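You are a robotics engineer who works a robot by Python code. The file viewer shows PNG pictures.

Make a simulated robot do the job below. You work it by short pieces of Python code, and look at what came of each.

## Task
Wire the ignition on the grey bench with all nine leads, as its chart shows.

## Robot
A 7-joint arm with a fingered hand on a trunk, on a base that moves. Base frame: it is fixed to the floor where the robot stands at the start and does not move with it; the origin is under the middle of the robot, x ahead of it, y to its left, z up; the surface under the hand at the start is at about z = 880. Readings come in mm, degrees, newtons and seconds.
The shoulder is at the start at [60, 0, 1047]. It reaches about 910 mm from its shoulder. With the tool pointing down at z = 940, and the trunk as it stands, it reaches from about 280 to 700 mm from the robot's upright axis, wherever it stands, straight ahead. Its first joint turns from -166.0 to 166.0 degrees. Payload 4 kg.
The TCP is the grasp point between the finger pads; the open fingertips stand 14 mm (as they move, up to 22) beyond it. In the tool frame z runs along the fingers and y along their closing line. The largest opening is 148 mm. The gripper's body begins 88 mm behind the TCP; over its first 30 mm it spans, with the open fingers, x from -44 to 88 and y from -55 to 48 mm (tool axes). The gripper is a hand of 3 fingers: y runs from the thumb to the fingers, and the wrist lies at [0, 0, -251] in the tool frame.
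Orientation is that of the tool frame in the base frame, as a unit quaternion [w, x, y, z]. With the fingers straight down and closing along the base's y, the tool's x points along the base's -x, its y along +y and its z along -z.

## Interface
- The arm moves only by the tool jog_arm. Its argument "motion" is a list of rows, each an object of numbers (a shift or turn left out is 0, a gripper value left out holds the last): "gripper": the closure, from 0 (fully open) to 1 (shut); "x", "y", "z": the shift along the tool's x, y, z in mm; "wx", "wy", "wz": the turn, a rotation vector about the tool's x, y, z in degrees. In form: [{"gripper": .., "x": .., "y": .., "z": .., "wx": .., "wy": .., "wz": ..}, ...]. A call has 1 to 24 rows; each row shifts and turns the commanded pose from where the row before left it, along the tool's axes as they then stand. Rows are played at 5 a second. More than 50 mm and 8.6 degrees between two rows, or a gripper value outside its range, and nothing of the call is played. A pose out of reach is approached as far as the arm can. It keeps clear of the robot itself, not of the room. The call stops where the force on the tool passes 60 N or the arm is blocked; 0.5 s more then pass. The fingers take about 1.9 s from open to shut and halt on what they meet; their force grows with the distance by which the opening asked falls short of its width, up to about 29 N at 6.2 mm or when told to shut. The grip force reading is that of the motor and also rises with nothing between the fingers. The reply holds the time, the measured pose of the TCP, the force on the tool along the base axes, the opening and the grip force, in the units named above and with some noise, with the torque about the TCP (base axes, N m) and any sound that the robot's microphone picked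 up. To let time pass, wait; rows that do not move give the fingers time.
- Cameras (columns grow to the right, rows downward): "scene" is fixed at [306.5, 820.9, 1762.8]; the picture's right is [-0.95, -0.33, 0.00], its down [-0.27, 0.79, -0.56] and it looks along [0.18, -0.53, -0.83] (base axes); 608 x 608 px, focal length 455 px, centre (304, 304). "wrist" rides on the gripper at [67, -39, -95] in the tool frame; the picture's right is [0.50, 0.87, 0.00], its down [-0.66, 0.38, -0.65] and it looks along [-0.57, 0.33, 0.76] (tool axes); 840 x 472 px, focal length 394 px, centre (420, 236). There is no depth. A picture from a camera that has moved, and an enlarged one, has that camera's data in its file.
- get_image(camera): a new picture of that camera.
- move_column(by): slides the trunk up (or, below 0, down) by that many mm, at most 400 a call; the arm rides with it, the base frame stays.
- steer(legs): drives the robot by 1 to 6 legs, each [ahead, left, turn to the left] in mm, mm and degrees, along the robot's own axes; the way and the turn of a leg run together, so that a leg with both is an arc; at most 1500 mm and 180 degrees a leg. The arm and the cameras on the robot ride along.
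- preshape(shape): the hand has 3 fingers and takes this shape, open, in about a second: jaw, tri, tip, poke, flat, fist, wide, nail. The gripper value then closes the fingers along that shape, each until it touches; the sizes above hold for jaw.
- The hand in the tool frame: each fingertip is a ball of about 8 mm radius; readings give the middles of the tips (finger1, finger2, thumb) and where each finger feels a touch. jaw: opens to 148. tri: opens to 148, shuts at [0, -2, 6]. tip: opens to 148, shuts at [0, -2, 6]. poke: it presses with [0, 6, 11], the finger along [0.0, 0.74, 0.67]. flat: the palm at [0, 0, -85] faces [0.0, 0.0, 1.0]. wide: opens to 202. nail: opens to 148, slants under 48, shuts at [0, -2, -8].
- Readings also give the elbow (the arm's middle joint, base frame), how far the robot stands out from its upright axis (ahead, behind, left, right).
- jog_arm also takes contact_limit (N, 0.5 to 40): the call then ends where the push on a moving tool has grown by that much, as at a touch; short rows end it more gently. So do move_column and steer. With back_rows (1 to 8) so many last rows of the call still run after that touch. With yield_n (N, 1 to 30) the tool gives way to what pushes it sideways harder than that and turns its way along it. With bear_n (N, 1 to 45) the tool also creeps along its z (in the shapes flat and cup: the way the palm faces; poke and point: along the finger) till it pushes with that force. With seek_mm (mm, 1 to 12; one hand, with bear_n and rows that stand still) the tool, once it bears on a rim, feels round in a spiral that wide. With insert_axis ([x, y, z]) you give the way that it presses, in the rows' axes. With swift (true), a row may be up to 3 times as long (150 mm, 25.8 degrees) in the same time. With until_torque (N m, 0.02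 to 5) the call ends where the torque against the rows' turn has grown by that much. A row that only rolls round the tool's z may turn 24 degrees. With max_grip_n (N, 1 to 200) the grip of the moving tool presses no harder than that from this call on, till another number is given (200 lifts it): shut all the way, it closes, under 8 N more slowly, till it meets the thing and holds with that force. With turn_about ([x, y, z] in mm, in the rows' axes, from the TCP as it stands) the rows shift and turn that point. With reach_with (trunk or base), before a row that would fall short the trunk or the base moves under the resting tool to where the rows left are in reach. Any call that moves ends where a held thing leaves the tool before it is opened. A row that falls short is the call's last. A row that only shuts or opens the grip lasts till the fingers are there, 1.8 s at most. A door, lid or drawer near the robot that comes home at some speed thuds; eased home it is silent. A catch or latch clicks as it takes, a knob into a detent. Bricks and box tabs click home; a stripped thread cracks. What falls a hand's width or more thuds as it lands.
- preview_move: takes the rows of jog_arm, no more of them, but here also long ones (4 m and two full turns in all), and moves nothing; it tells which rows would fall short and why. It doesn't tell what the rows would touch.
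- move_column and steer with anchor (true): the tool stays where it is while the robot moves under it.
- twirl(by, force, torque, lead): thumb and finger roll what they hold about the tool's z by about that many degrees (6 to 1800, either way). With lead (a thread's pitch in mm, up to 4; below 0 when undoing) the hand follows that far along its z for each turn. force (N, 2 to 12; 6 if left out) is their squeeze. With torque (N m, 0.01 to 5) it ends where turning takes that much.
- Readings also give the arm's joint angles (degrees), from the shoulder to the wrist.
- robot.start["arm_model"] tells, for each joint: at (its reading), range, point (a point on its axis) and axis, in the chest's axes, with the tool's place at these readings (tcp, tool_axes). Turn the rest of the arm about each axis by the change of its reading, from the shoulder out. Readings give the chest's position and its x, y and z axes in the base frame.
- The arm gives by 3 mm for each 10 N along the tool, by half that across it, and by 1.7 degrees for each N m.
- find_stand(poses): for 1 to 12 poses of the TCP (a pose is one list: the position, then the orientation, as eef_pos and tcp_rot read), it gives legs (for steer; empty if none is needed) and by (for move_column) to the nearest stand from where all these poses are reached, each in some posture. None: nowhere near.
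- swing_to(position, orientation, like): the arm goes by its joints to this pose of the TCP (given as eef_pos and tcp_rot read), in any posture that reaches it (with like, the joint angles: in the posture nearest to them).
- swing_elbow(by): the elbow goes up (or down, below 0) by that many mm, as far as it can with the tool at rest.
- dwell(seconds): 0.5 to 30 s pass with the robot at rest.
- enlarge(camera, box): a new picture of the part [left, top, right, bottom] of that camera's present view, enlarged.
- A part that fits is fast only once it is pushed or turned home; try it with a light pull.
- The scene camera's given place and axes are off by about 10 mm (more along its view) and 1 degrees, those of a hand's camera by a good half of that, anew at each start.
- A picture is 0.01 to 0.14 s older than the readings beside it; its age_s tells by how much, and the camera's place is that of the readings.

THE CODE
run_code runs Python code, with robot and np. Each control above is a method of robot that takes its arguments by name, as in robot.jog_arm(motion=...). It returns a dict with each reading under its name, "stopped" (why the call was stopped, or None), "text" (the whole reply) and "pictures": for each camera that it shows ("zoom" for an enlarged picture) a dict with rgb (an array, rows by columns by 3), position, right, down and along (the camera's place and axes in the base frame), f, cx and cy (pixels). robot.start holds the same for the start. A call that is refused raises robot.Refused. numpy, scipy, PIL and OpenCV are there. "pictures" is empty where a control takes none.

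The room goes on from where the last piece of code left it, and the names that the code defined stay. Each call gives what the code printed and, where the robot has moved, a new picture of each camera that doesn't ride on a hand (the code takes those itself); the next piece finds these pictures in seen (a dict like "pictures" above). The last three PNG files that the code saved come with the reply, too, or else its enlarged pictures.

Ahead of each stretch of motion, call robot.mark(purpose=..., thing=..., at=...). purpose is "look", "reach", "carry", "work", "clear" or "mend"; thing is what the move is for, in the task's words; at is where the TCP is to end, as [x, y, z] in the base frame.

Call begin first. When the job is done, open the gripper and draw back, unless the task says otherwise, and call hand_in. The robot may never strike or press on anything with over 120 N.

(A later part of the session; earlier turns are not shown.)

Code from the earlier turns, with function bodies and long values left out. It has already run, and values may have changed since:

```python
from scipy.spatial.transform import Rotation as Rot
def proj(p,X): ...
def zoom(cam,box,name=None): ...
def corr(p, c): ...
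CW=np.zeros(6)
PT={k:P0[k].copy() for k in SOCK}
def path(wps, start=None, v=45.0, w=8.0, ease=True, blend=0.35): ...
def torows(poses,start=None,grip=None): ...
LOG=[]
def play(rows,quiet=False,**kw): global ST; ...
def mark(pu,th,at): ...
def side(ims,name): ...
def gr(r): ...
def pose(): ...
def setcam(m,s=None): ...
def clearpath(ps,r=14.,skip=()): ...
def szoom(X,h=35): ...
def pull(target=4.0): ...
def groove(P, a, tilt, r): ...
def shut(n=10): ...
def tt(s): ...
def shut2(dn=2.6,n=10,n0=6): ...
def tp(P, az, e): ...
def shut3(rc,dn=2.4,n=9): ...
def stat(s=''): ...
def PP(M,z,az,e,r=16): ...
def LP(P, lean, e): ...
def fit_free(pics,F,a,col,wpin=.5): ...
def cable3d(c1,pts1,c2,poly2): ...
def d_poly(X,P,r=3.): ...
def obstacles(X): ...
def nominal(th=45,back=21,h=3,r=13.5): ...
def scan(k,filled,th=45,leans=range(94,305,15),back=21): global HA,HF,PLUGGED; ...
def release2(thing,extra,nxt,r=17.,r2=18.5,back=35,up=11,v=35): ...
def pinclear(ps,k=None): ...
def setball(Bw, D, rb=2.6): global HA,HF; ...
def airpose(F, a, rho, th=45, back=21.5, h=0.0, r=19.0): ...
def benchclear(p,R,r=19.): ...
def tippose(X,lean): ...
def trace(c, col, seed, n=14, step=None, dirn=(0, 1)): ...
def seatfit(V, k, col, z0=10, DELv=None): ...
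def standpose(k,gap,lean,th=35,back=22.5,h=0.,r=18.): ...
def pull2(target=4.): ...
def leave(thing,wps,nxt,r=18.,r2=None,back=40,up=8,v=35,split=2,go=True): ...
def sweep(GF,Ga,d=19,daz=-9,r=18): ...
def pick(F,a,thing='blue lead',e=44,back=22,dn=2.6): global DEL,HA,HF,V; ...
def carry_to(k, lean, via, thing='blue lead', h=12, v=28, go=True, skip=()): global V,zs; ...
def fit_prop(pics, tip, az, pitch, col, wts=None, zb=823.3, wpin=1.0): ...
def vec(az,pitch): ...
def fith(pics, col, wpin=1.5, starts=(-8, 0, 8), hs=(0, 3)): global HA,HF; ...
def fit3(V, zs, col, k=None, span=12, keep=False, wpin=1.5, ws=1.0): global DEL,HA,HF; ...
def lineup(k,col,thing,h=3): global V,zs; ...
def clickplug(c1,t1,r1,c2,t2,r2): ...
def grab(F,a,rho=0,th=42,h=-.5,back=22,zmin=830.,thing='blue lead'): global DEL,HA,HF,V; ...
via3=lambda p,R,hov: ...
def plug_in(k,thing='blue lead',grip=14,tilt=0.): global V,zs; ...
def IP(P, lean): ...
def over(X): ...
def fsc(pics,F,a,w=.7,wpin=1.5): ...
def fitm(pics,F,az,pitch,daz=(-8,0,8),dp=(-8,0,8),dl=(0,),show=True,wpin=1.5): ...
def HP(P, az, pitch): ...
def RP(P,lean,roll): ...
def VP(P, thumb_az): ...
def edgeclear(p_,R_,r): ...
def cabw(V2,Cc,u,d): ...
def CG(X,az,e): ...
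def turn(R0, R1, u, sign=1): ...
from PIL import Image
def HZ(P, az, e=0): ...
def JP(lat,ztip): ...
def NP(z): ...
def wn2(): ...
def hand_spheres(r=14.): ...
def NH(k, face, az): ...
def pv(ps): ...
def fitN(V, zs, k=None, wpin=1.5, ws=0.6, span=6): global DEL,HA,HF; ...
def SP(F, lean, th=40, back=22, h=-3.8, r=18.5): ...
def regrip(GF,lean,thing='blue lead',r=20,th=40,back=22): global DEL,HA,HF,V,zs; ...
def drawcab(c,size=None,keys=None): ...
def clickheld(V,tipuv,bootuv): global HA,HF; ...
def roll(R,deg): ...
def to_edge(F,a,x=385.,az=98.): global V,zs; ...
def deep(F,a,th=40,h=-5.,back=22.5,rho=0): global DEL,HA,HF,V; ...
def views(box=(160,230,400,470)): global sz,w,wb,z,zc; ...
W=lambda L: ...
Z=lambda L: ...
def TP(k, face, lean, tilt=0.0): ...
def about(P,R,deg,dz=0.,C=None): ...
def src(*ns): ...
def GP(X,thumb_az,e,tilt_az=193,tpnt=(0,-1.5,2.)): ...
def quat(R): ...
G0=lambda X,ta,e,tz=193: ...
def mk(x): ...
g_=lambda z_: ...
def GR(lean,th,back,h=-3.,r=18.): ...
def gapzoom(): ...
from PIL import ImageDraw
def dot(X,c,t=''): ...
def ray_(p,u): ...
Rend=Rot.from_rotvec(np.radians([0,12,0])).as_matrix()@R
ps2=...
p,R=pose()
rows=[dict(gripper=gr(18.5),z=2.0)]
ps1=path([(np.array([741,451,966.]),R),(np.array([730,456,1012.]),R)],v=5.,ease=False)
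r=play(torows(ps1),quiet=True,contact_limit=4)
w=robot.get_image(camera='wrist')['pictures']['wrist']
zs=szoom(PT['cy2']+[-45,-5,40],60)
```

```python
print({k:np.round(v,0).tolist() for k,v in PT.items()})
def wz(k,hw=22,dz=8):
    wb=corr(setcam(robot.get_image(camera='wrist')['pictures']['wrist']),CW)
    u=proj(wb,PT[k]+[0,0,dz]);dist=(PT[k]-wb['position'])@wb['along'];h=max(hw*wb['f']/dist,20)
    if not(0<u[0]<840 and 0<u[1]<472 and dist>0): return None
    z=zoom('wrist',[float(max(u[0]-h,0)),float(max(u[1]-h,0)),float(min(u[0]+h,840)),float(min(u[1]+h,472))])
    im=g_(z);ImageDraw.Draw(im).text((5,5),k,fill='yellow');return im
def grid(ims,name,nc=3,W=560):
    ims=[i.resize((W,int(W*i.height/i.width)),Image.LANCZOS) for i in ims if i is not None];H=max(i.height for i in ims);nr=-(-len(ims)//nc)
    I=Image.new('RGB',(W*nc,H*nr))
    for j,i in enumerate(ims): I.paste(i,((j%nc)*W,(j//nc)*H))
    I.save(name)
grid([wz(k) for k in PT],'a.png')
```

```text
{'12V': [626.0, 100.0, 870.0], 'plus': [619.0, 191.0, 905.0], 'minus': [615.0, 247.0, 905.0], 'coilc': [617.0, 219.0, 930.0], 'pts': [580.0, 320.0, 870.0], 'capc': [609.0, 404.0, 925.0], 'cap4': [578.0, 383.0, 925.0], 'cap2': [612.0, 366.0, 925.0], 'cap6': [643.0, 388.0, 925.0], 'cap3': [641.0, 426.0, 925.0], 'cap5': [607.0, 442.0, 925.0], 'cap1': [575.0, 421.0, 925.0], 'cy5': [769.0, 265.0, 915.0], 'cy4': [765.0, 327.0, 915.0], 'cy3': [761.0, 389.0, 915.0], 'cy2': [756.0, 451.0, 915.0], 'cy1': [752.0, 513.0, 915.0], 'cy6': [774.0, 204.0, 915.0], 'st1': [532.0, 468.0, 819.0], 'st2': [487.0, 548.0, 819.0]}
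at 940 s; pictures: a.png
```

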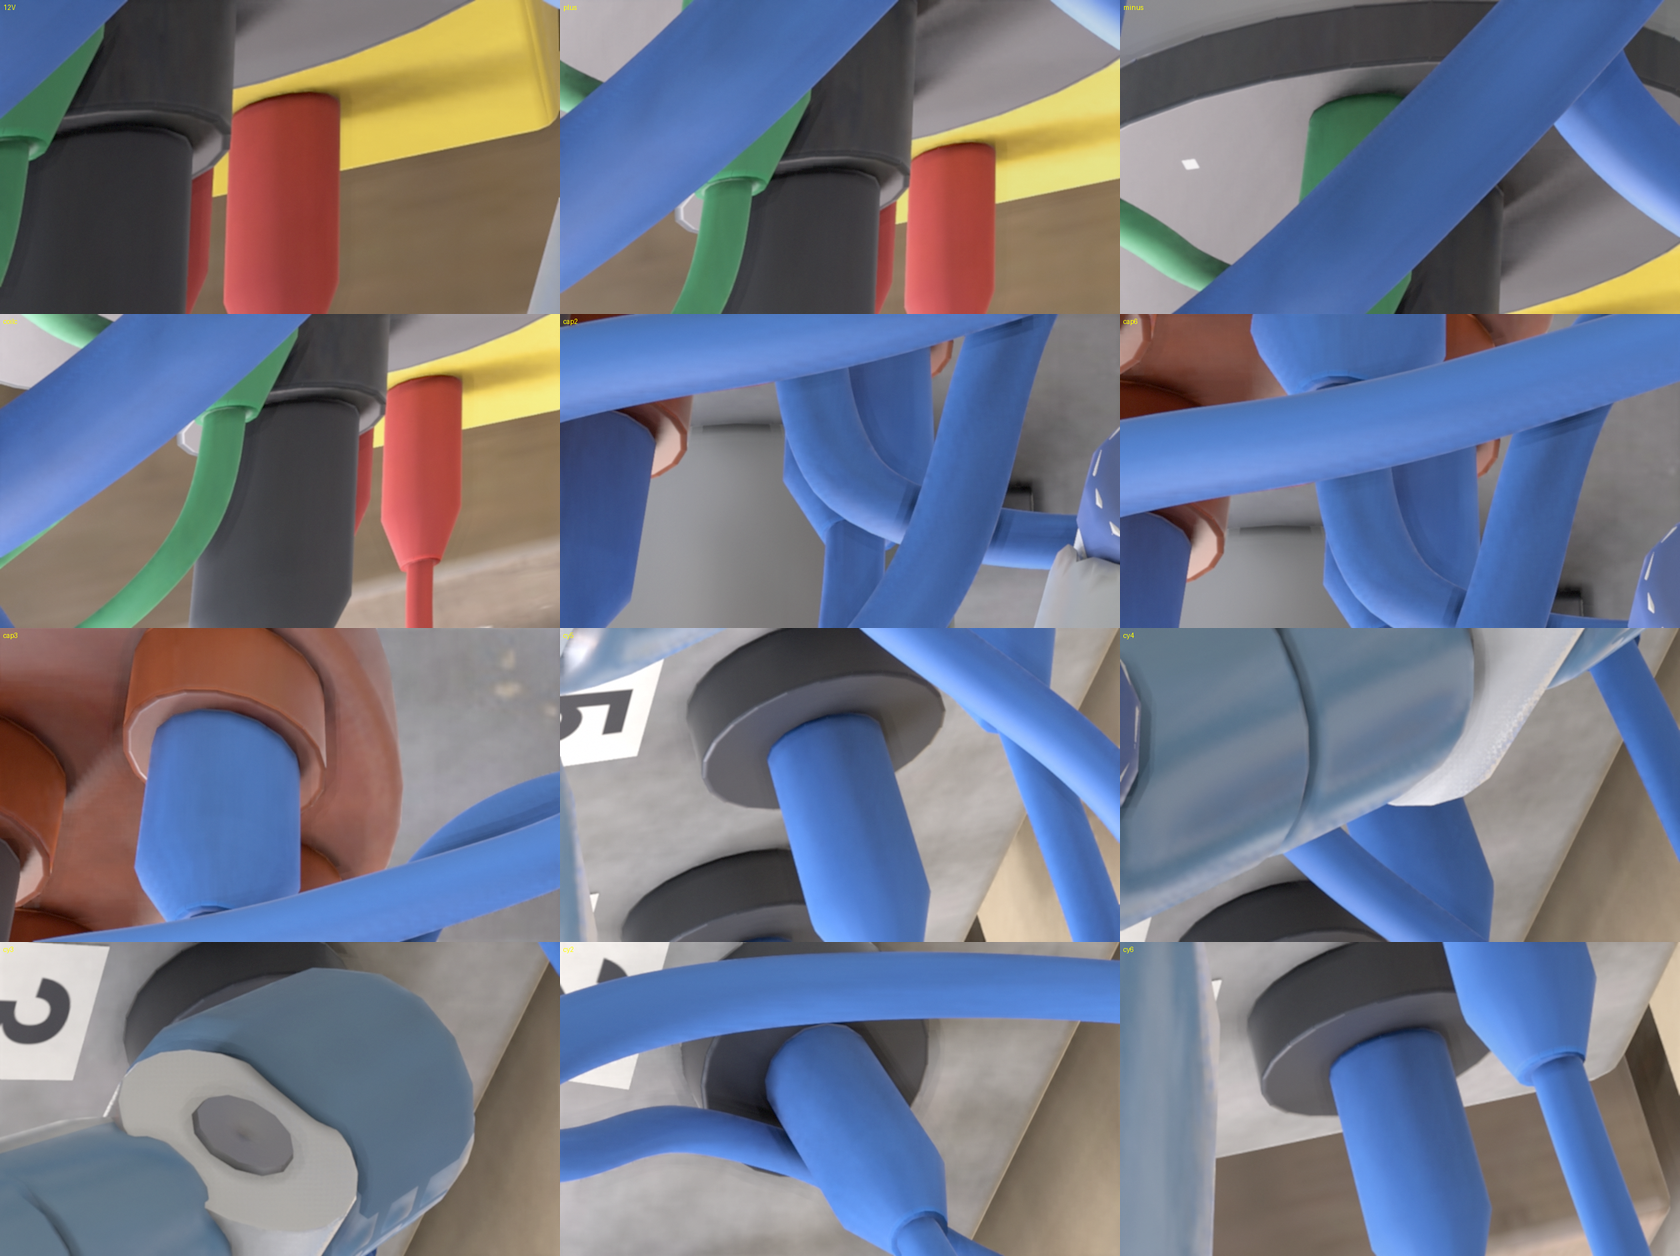

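```python
p,R=pose()
ps2=path([(np.array([700,505,1040.]),R),(np.array([590,550,1050.]),R)],v=35.)
clearpath(ps2,18.5)
mark('clear','ignition leads',[590,550,1050])
r=play(torows(ps2),quiet=True);stat('out');print(r['eef_pos'])
w=robot.get_image(camera='wrist')['pictures']['wrist']
g_(w).resize((1260,708),Image.LANCZOS).save('b.png')
grid([wz(k) for k in PT if k[:2]!='st'],'a.png')
```

```text
clearance [13, 31, 46, 48, 52, 62, 68]
[(13.0, 'cable blue1', 'thumb-mid'), (25.0, 'cable blue2', 'thumb-mid'), (33.1, 'cable blue5', 'thumb-palm')]
out 942.3 [[15.8, 9.1, 6.1], [-15.8, 9.1, 5.5], [-0.1, -19.4, 6.7]] [None, None, None] w 21.3 gf 0.0 F [0.0, 0.6, 0.4] Tz [1046.5 1047.1 1032.6]  
[590.4, 550.3, 1047.0]
at 942 s; pictures: scene, b.png, a.png
```

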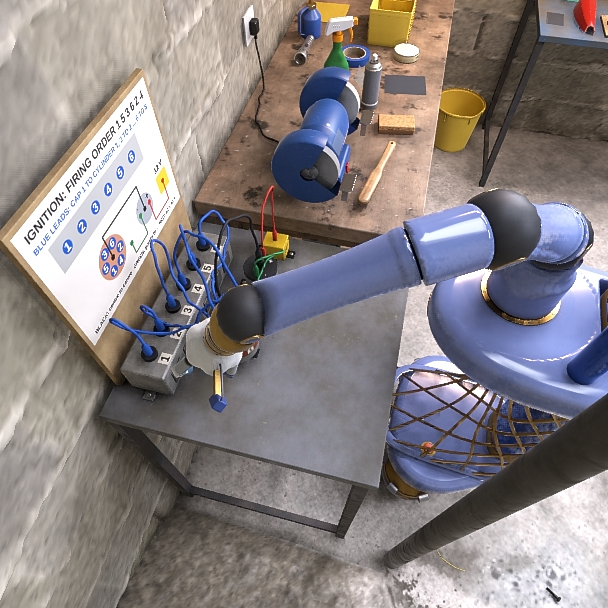

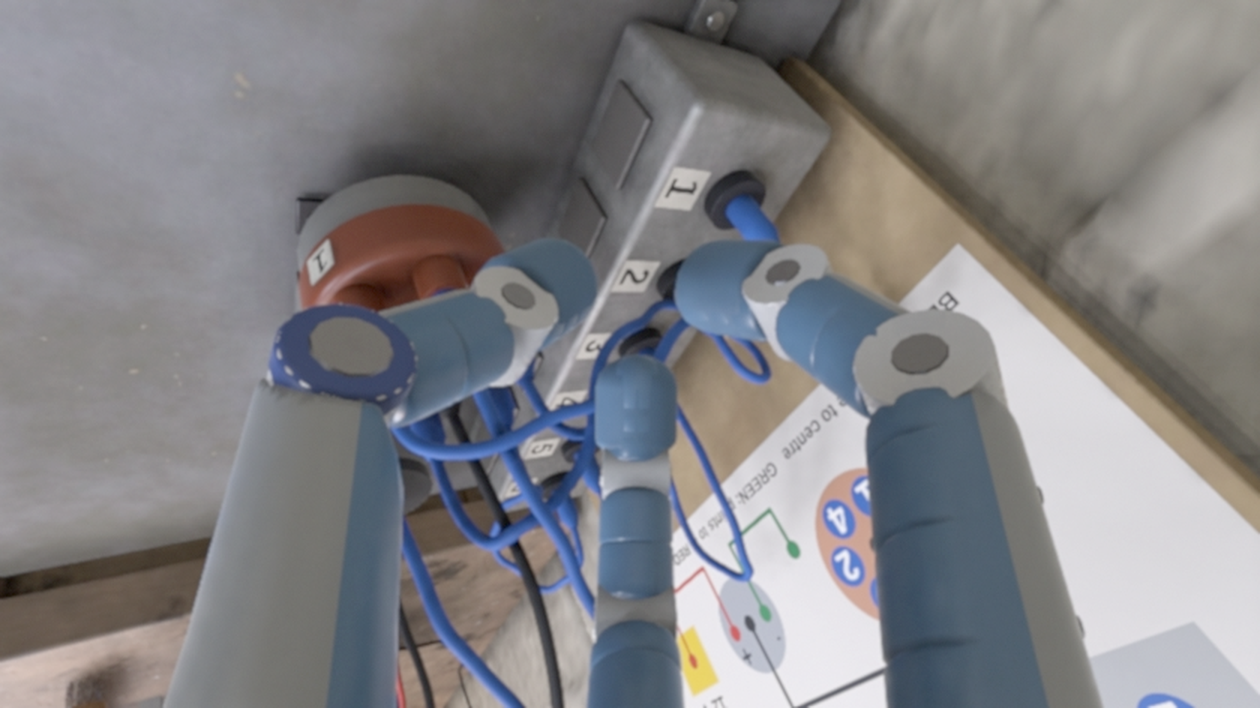

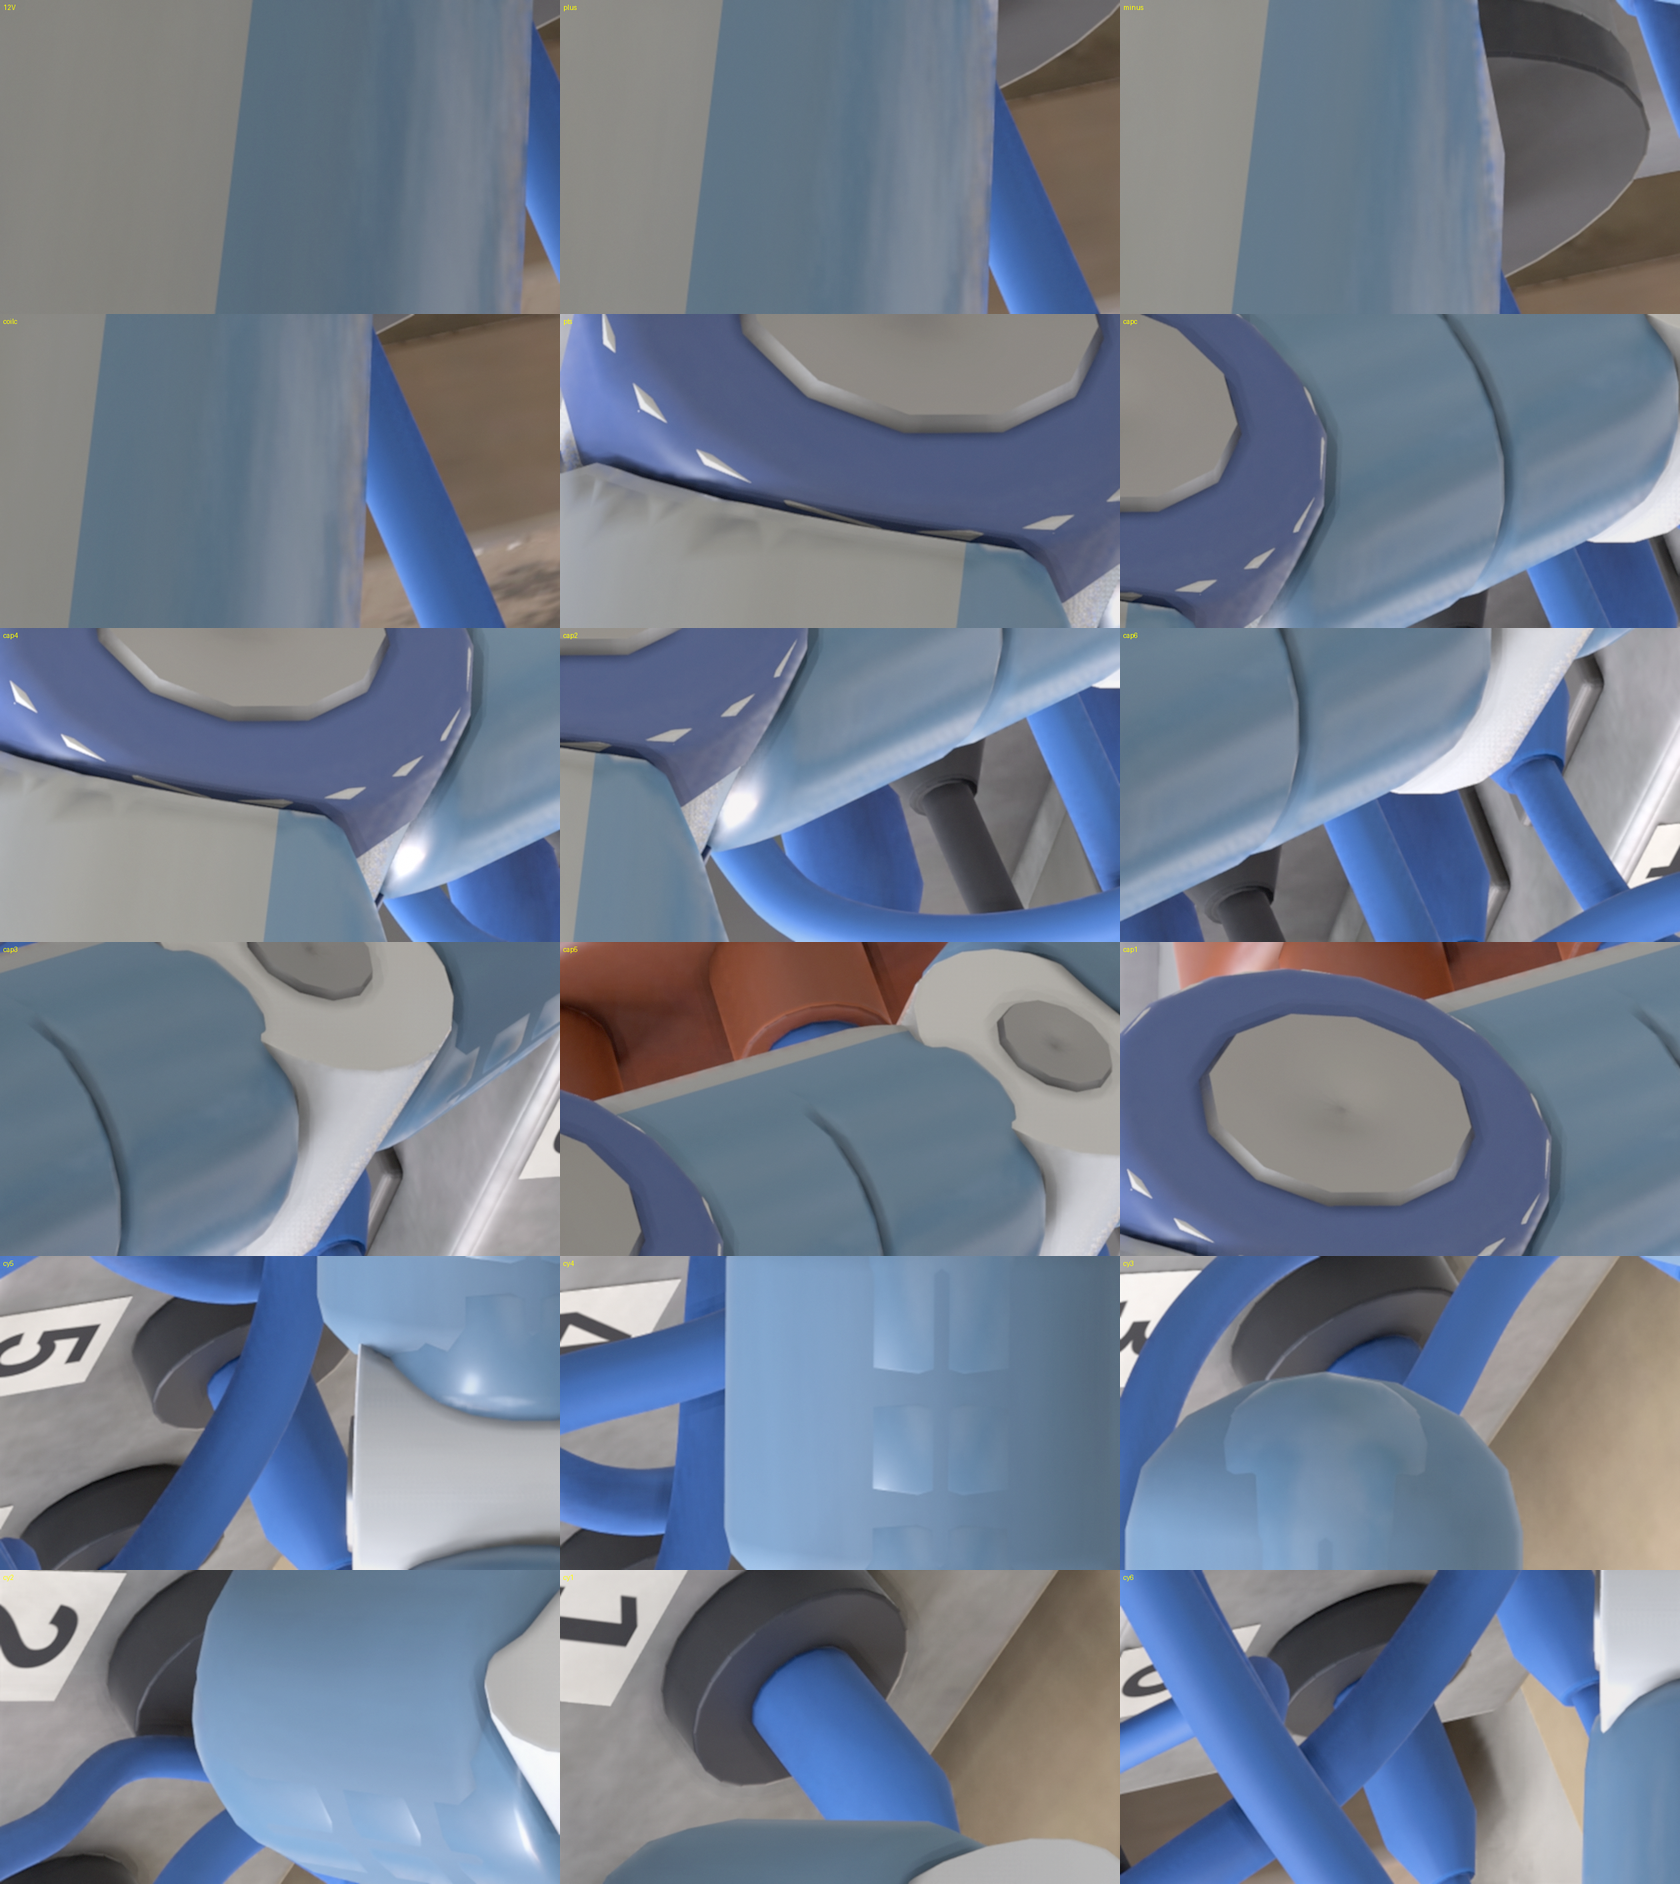

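```python
p,R=pose()
ps3=path([(np.array([395,505,1030.]),R)],v=35.)
rows=torows(ps3,grip=lambda t: gr(18.5)*(1-min(1,t*1.2)))
clearpath(ps3[:3],50);clearpath(ps3[3:],82)
print(robot.preview_move(motion=rows)['text'].split('\n')[0])
mark('clear','ignition leads',[395,505,1030])
r=play(rows,quiet=True);stat('rest');print(r['eef_pos'])
w=robot.get_image(camera='wrist')['pictures']['wrist']
g_(w).resize((1260,708),Image.LANCZOS).save('b.png')
grid([wz(k) for k in PT if k[:2]!='st'],'a.png')
zs=szoom(np.array([680,330,930.]),115);Image.fromarray(zs['rgb']).resize((1300,1300),Image.LANCZOS).save('c.png')
```

```text
clearance [42, 54, 75]
[(42.2, 'cable blue5', 'f2-tip'), (57.7, 'cable blue1', 'f2-tip'), (64.1, 'cable blue2', 'f2-tip')]
clearance [80, 100, 124, 142, 150]
[(80.4, 'cable blue1', 'f2-tip'), (86.2, 'cable blue5', 'f2-tip'), (86.5, 'cable blue4', 'f2-tip')]
every row is in reach
rest 944.4 [[54.2, 31.8, 7.6], [-54.9, 32.0, 6.2], [-0.5, -63.4, 6.1]] [None, None, None] w 106.9 gf 0.1 F [-0.6, -0.3, 0.2] Tz [1039.5 1040.8  996. ]  
[394.9, 504.5, 1030.4]
at 945 s; pictures: scene, b.png, a.png, c.png
```

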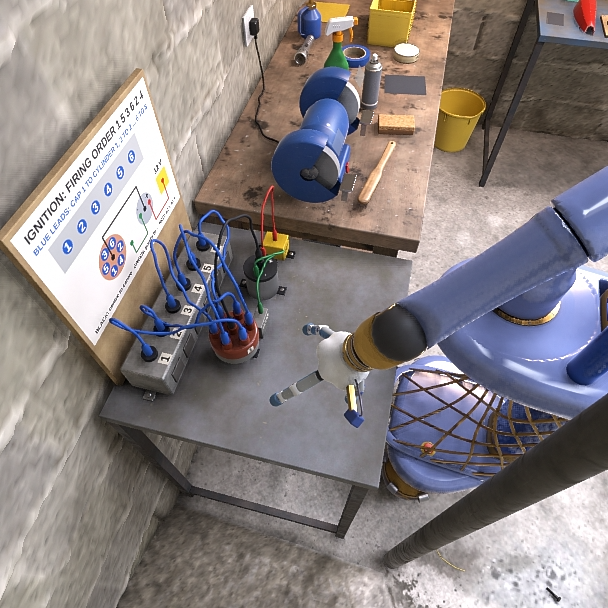

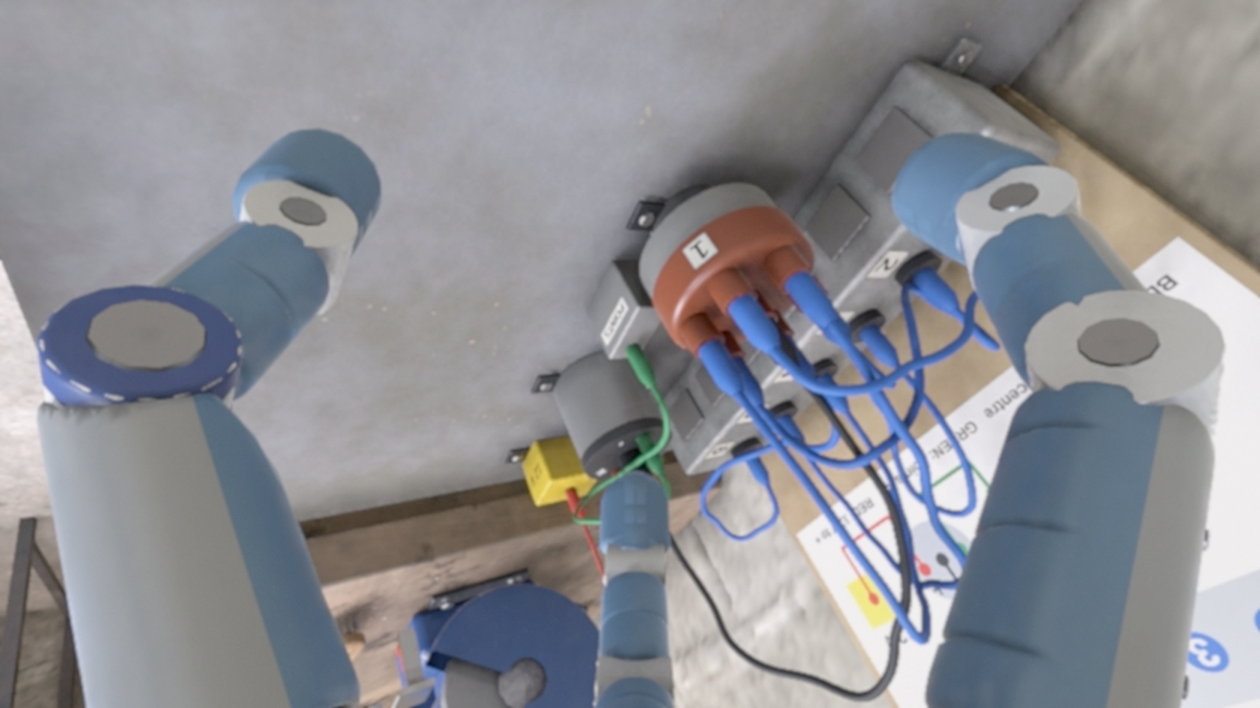

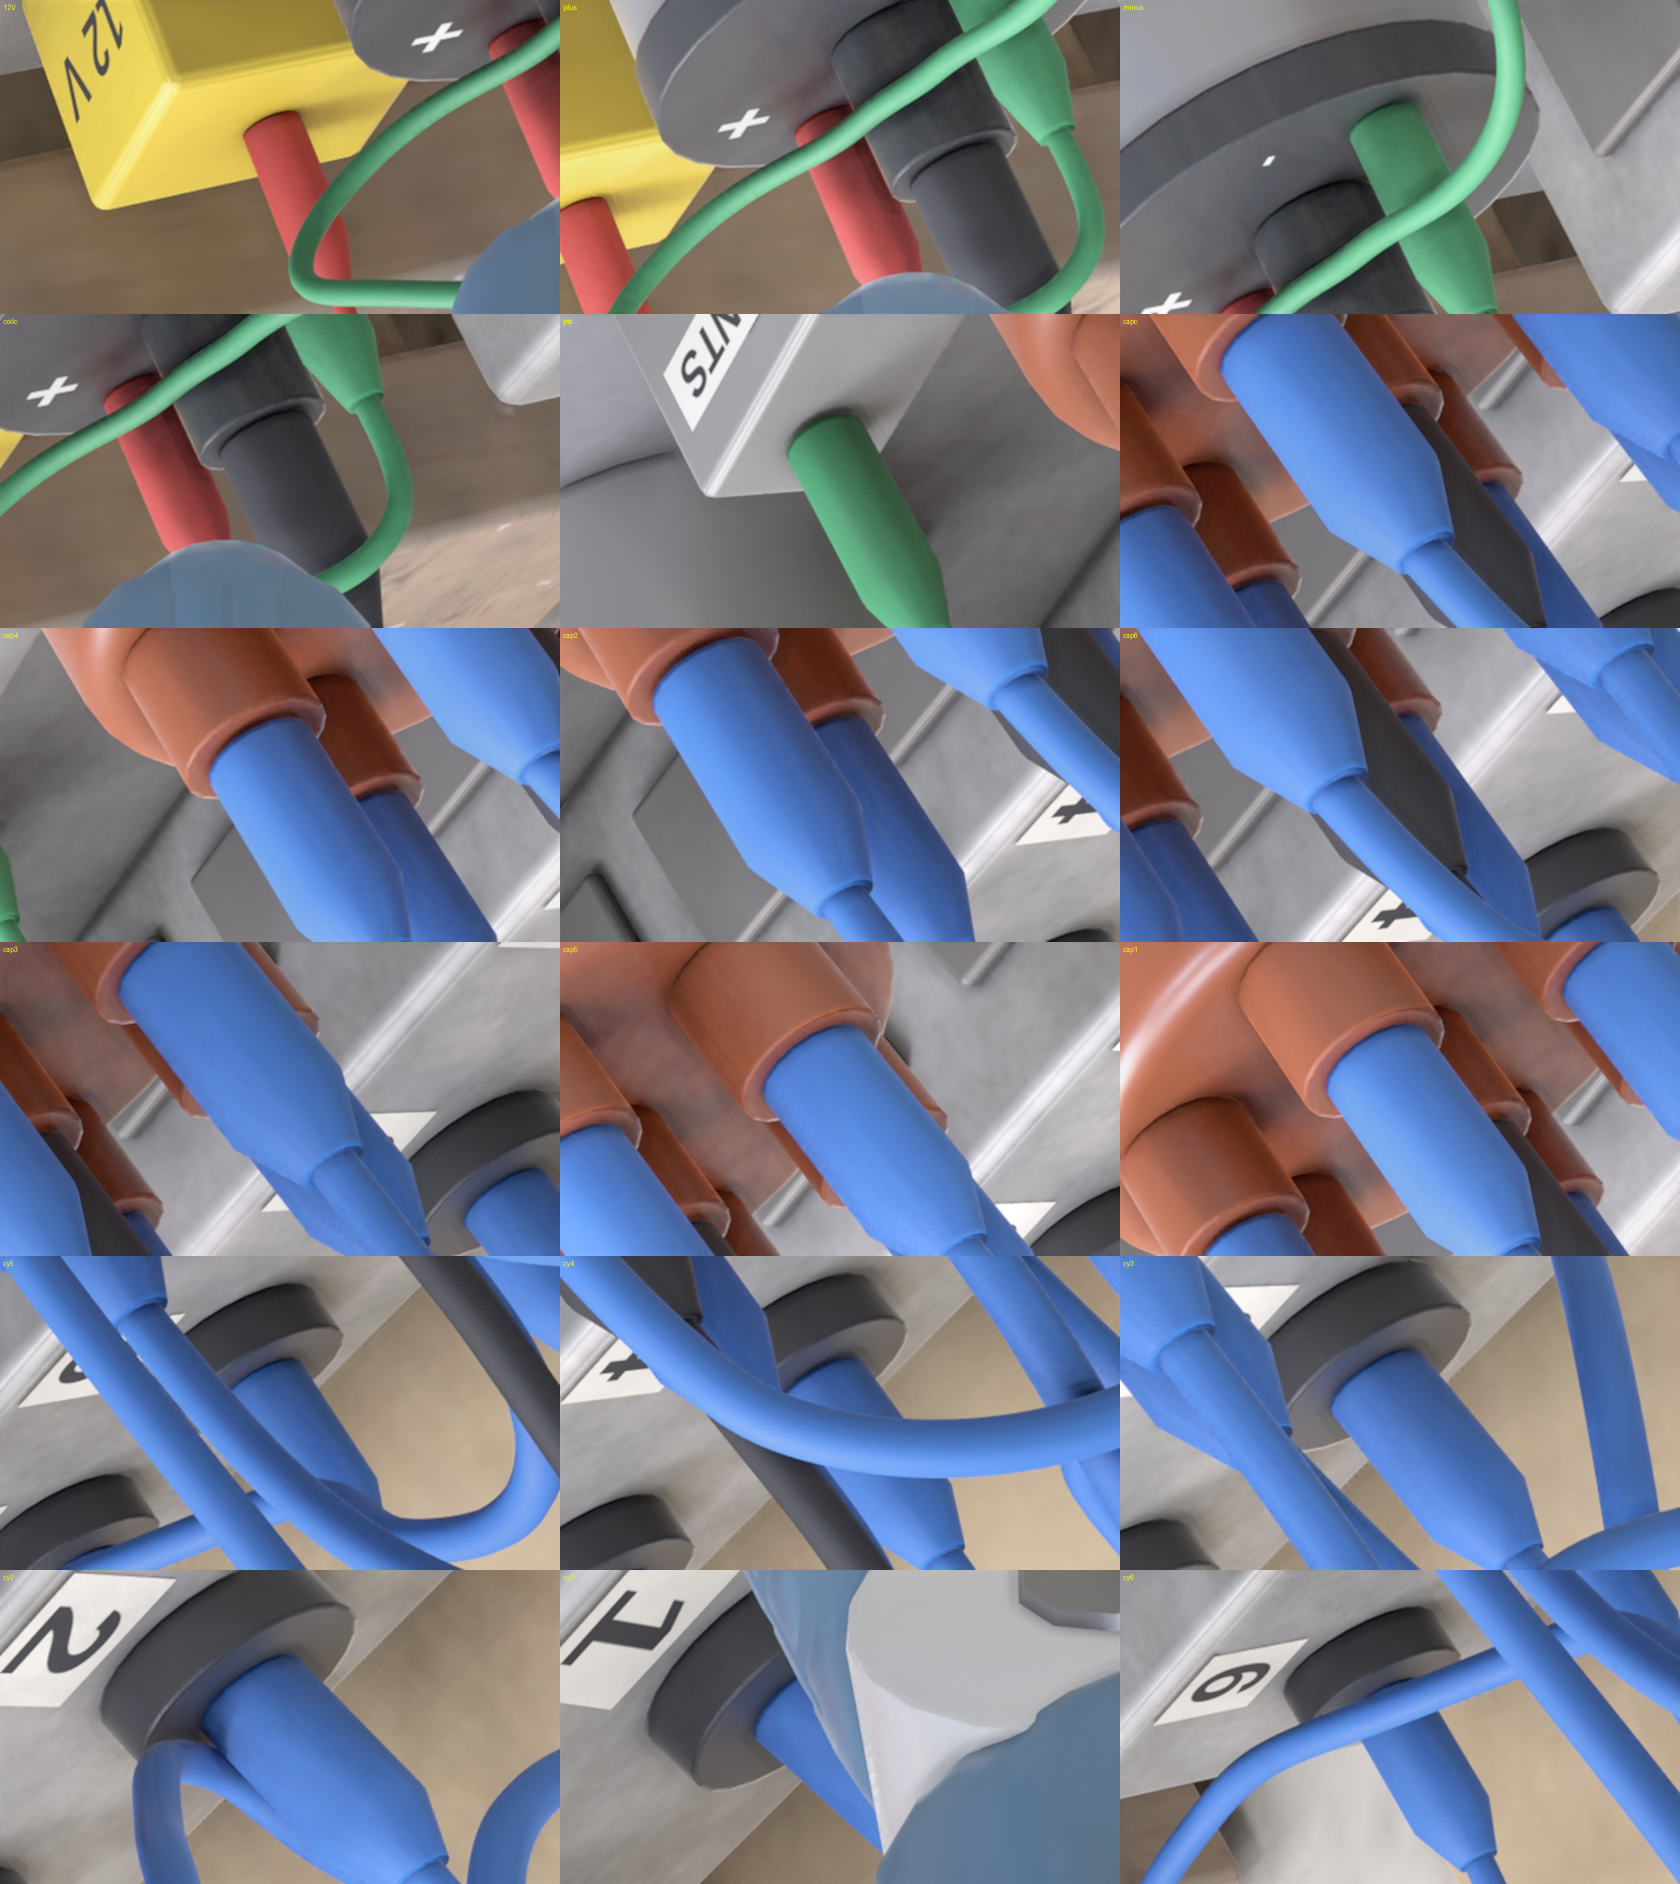

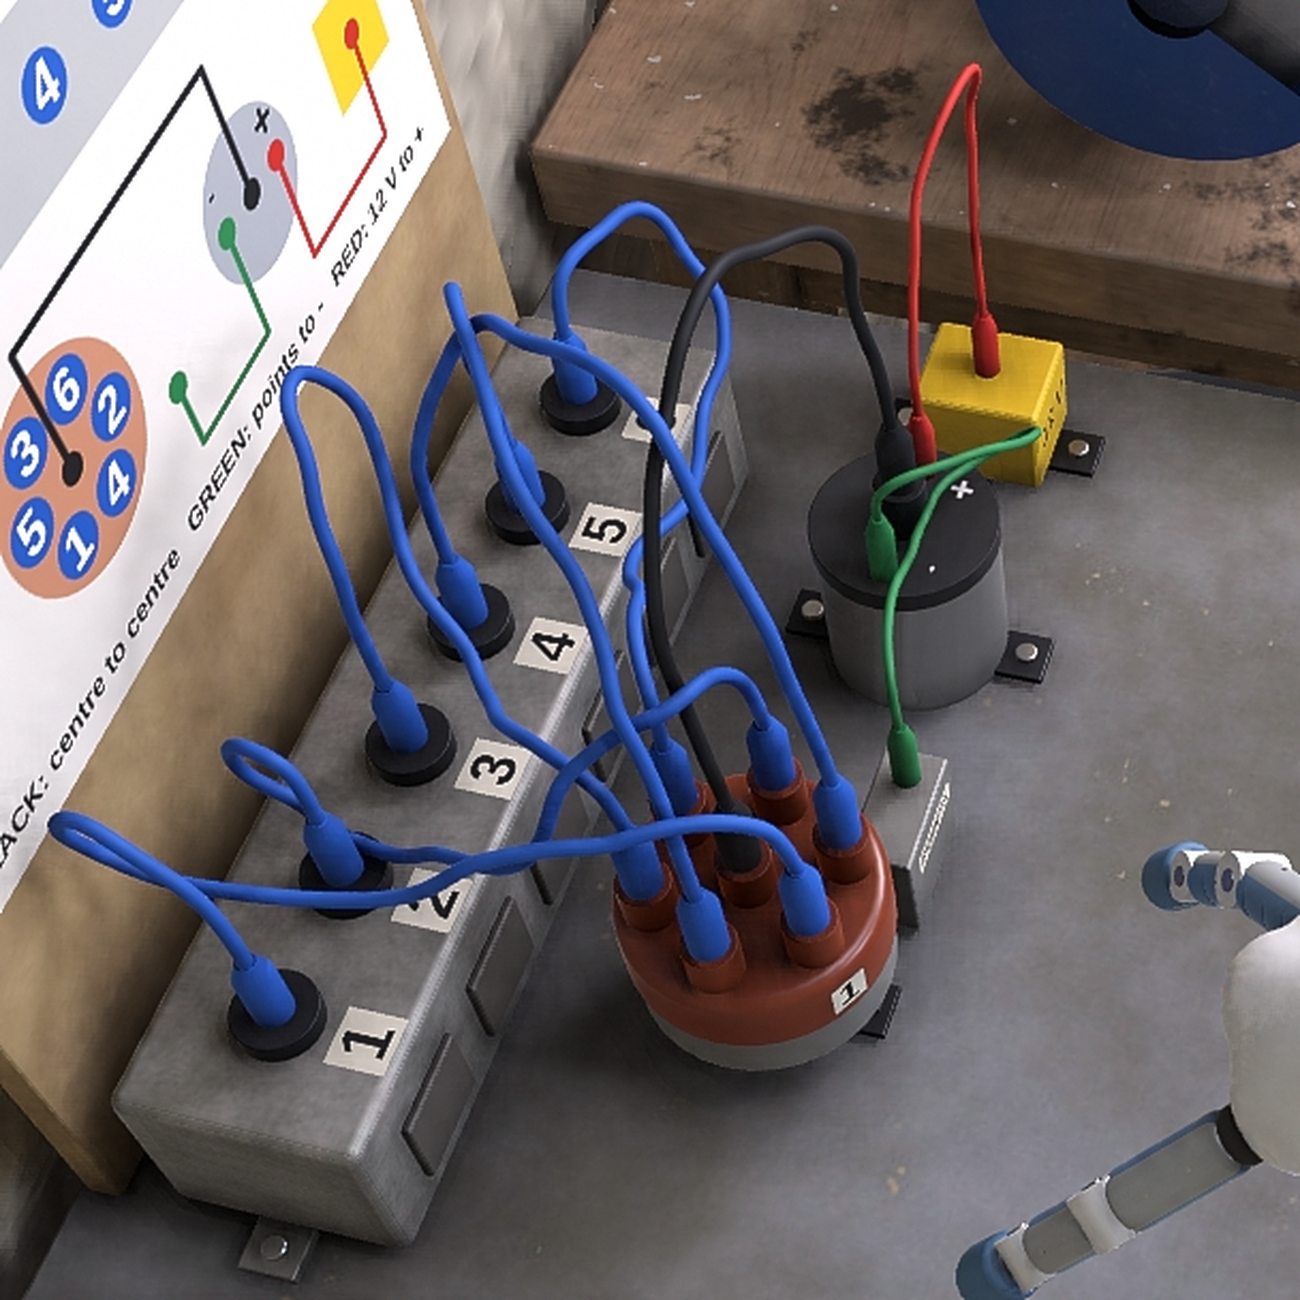

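```python
def wz2(k,hw=12,dz=0,mn=11):
    wb=corr(setcam(robot.get_image(camera='wrist')['pictures']['wrist']),CW)
    u=proj(wb,PT[k]+[0,0,dz]);dist=(PT[k]-wb['position'])@wb['along'];h=max(hw*wb['f']/dist,mn)
    z=zoom('wrist',[float(u[0]-h),float(u[1]-h),float(u[0]+h),float(u[1]+h)])
    im=g_(z);d=ImageDraw.Draw(im);v=PT[k]-wb['position'];el=np.degrees(np.arctan2(-v[2],np.hypot(*v[:2])))
    zc_=corr(setcam(z),CW);a=proj(zc_,PT[k]);b=proj(zc_,PT[k]+[0,0,5])
    d.text((5,5),f'{k} el {el:.0f} px/mm(z) {np.linalg.norm(b-a)/5:.1f}',fill='yellow')
    d.line([30,400,30+b[0]-a[0],400+b[1]-a[1]-40*0],fill='yellow',width=3)
    return im
grid([wz2(k,14) for k in ['pts','minus','plus','12V','coilc','cy2']],'a.png',nc=2,W=840)
grid([wz2(k,14) for k in ['cap1','cap4','cap5','cap2','capc','cap6']],'b.png',nc=2,W=840)
```

```text
at 945 s; pictures: a.png, b.png
```

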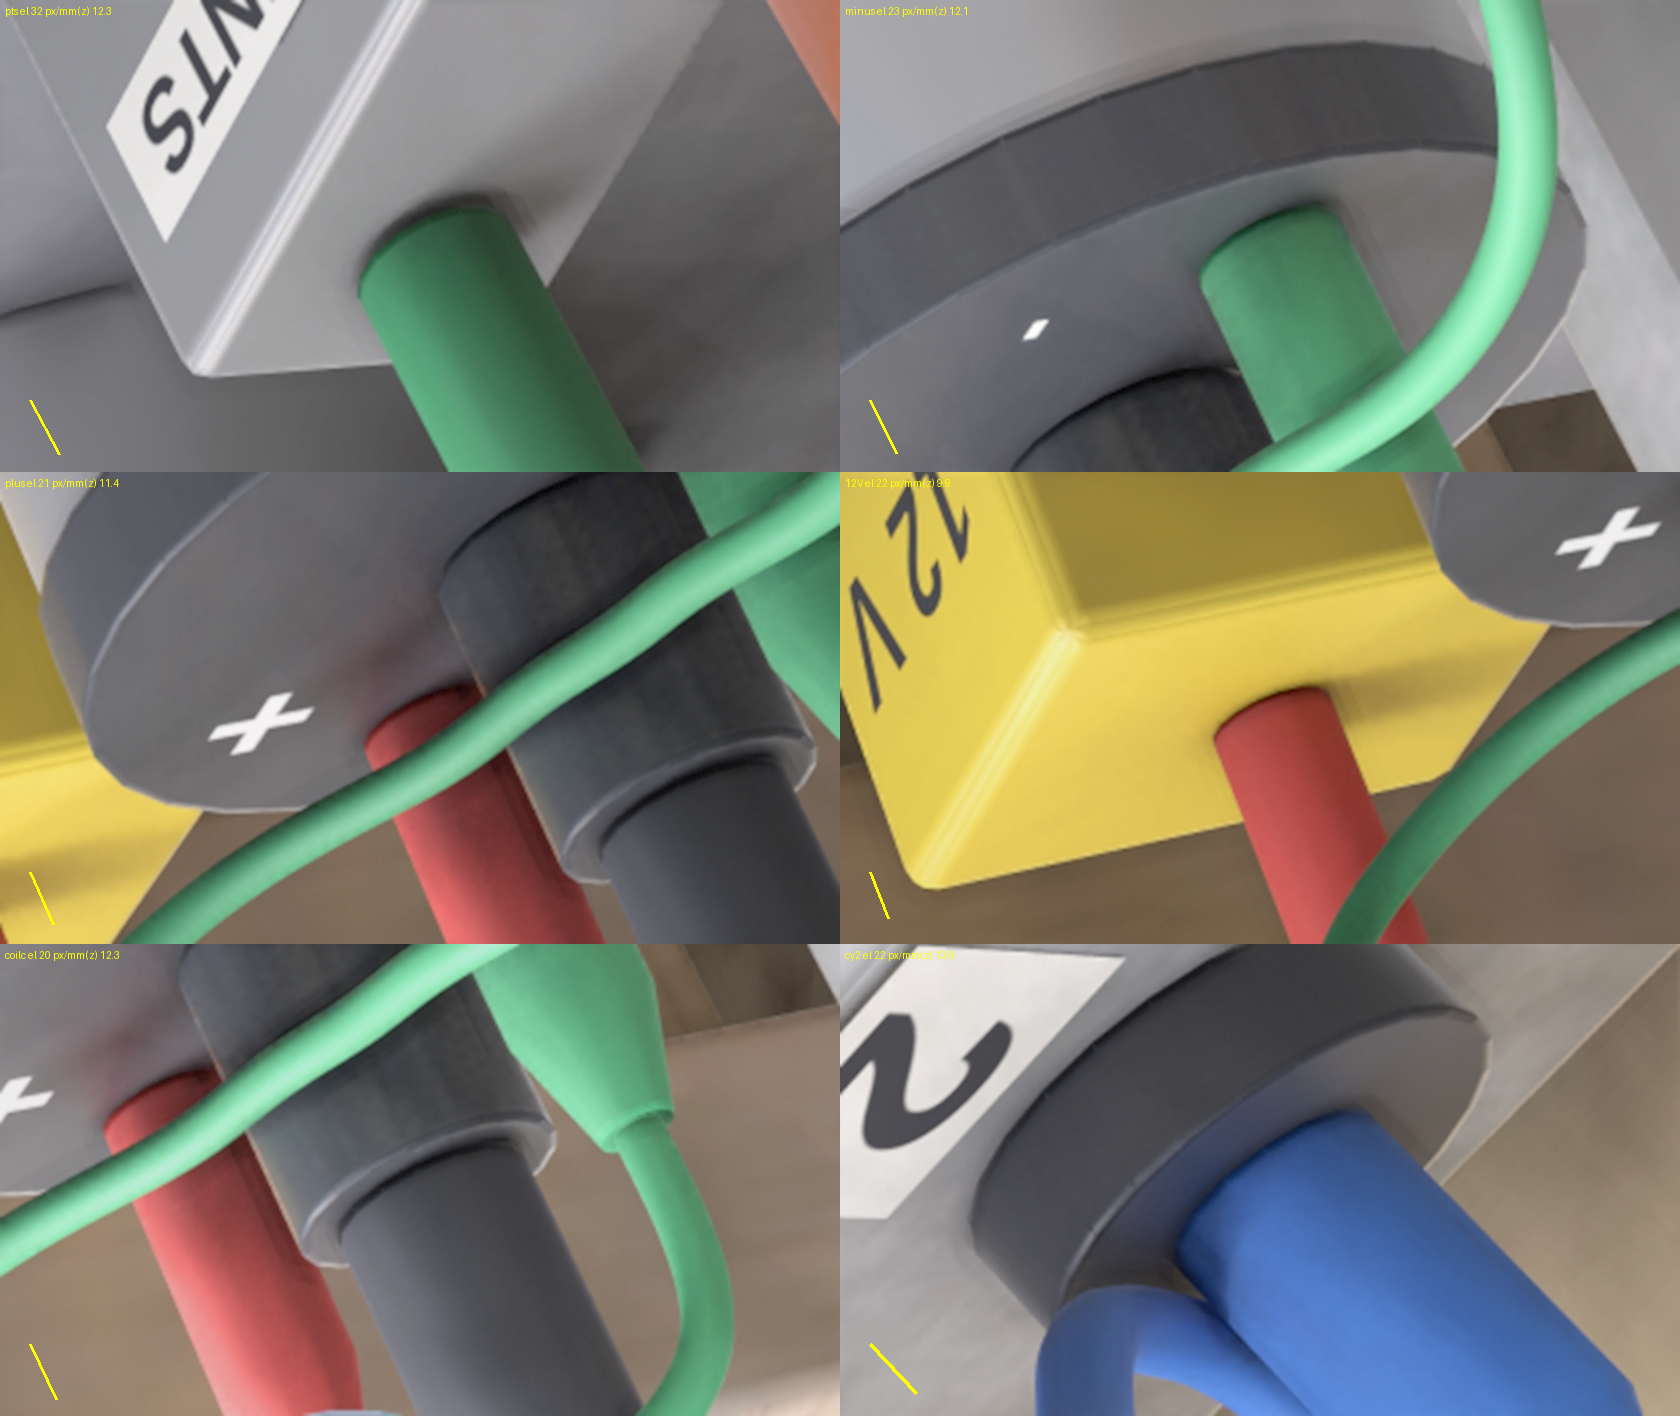

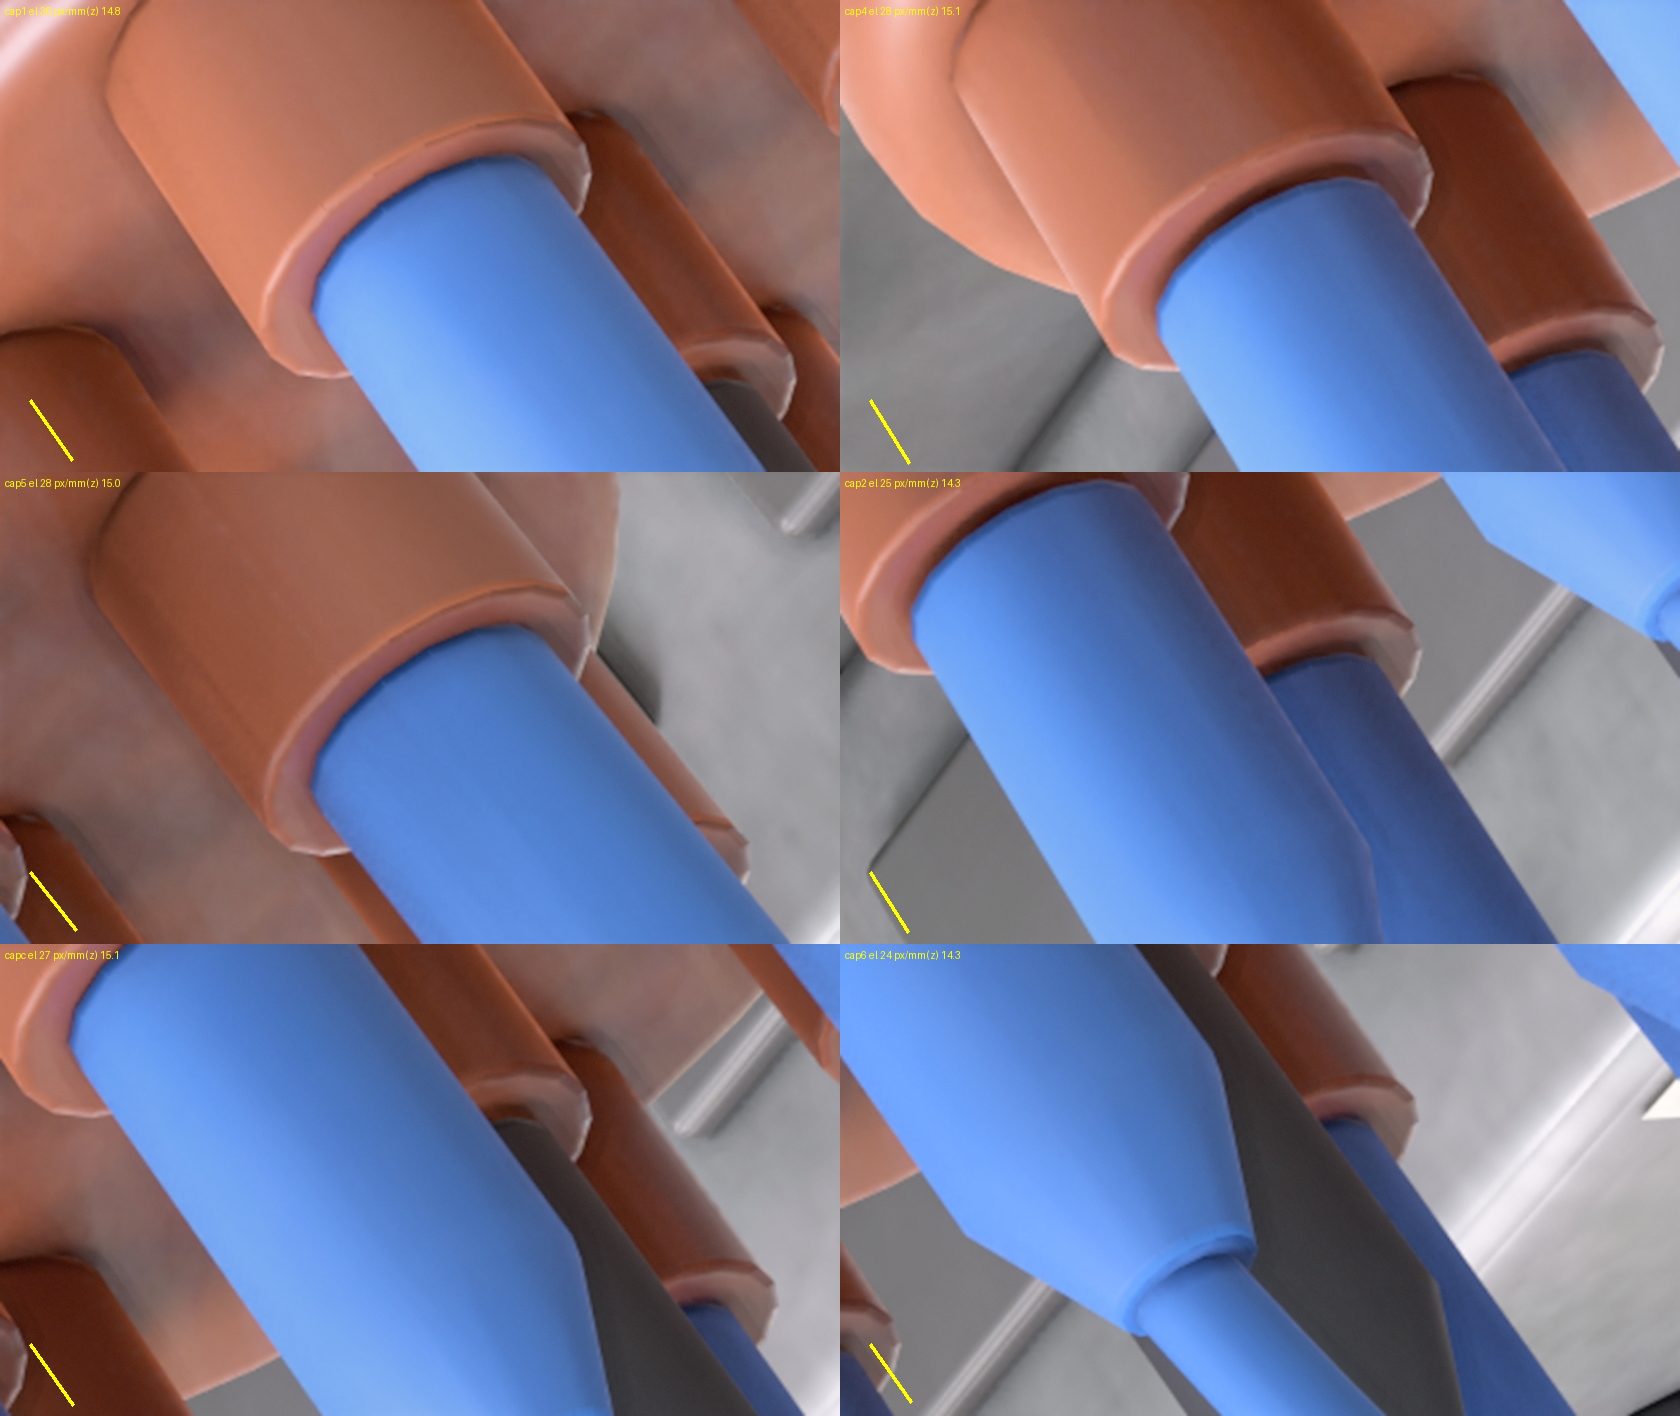

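```python
s=robot.get_image(camera='scene')['pictures']['scene']
a=Image.fromarray(robot.start['pictures']['scene']['rgb']).resize((900,900),Image.LANCZOS);b=Image.fromarray(s['rgb']).resize((900,900),Image.LANCZOS)
side([a,b],'a.png')
w=robot.get_image(camera='wrist')['pictures']['wrist'];g_(w).resize((1260,708),Image.LANCZOS).save('b.png')
z=zoom('scene',[0,60,210,390]);Image.fromarray(z['rgb']).resize((1200,1200),Image.LANCZOS).save('c.png')
```

```text
at 945 s; pictures: a.png, b.png, c.png
```

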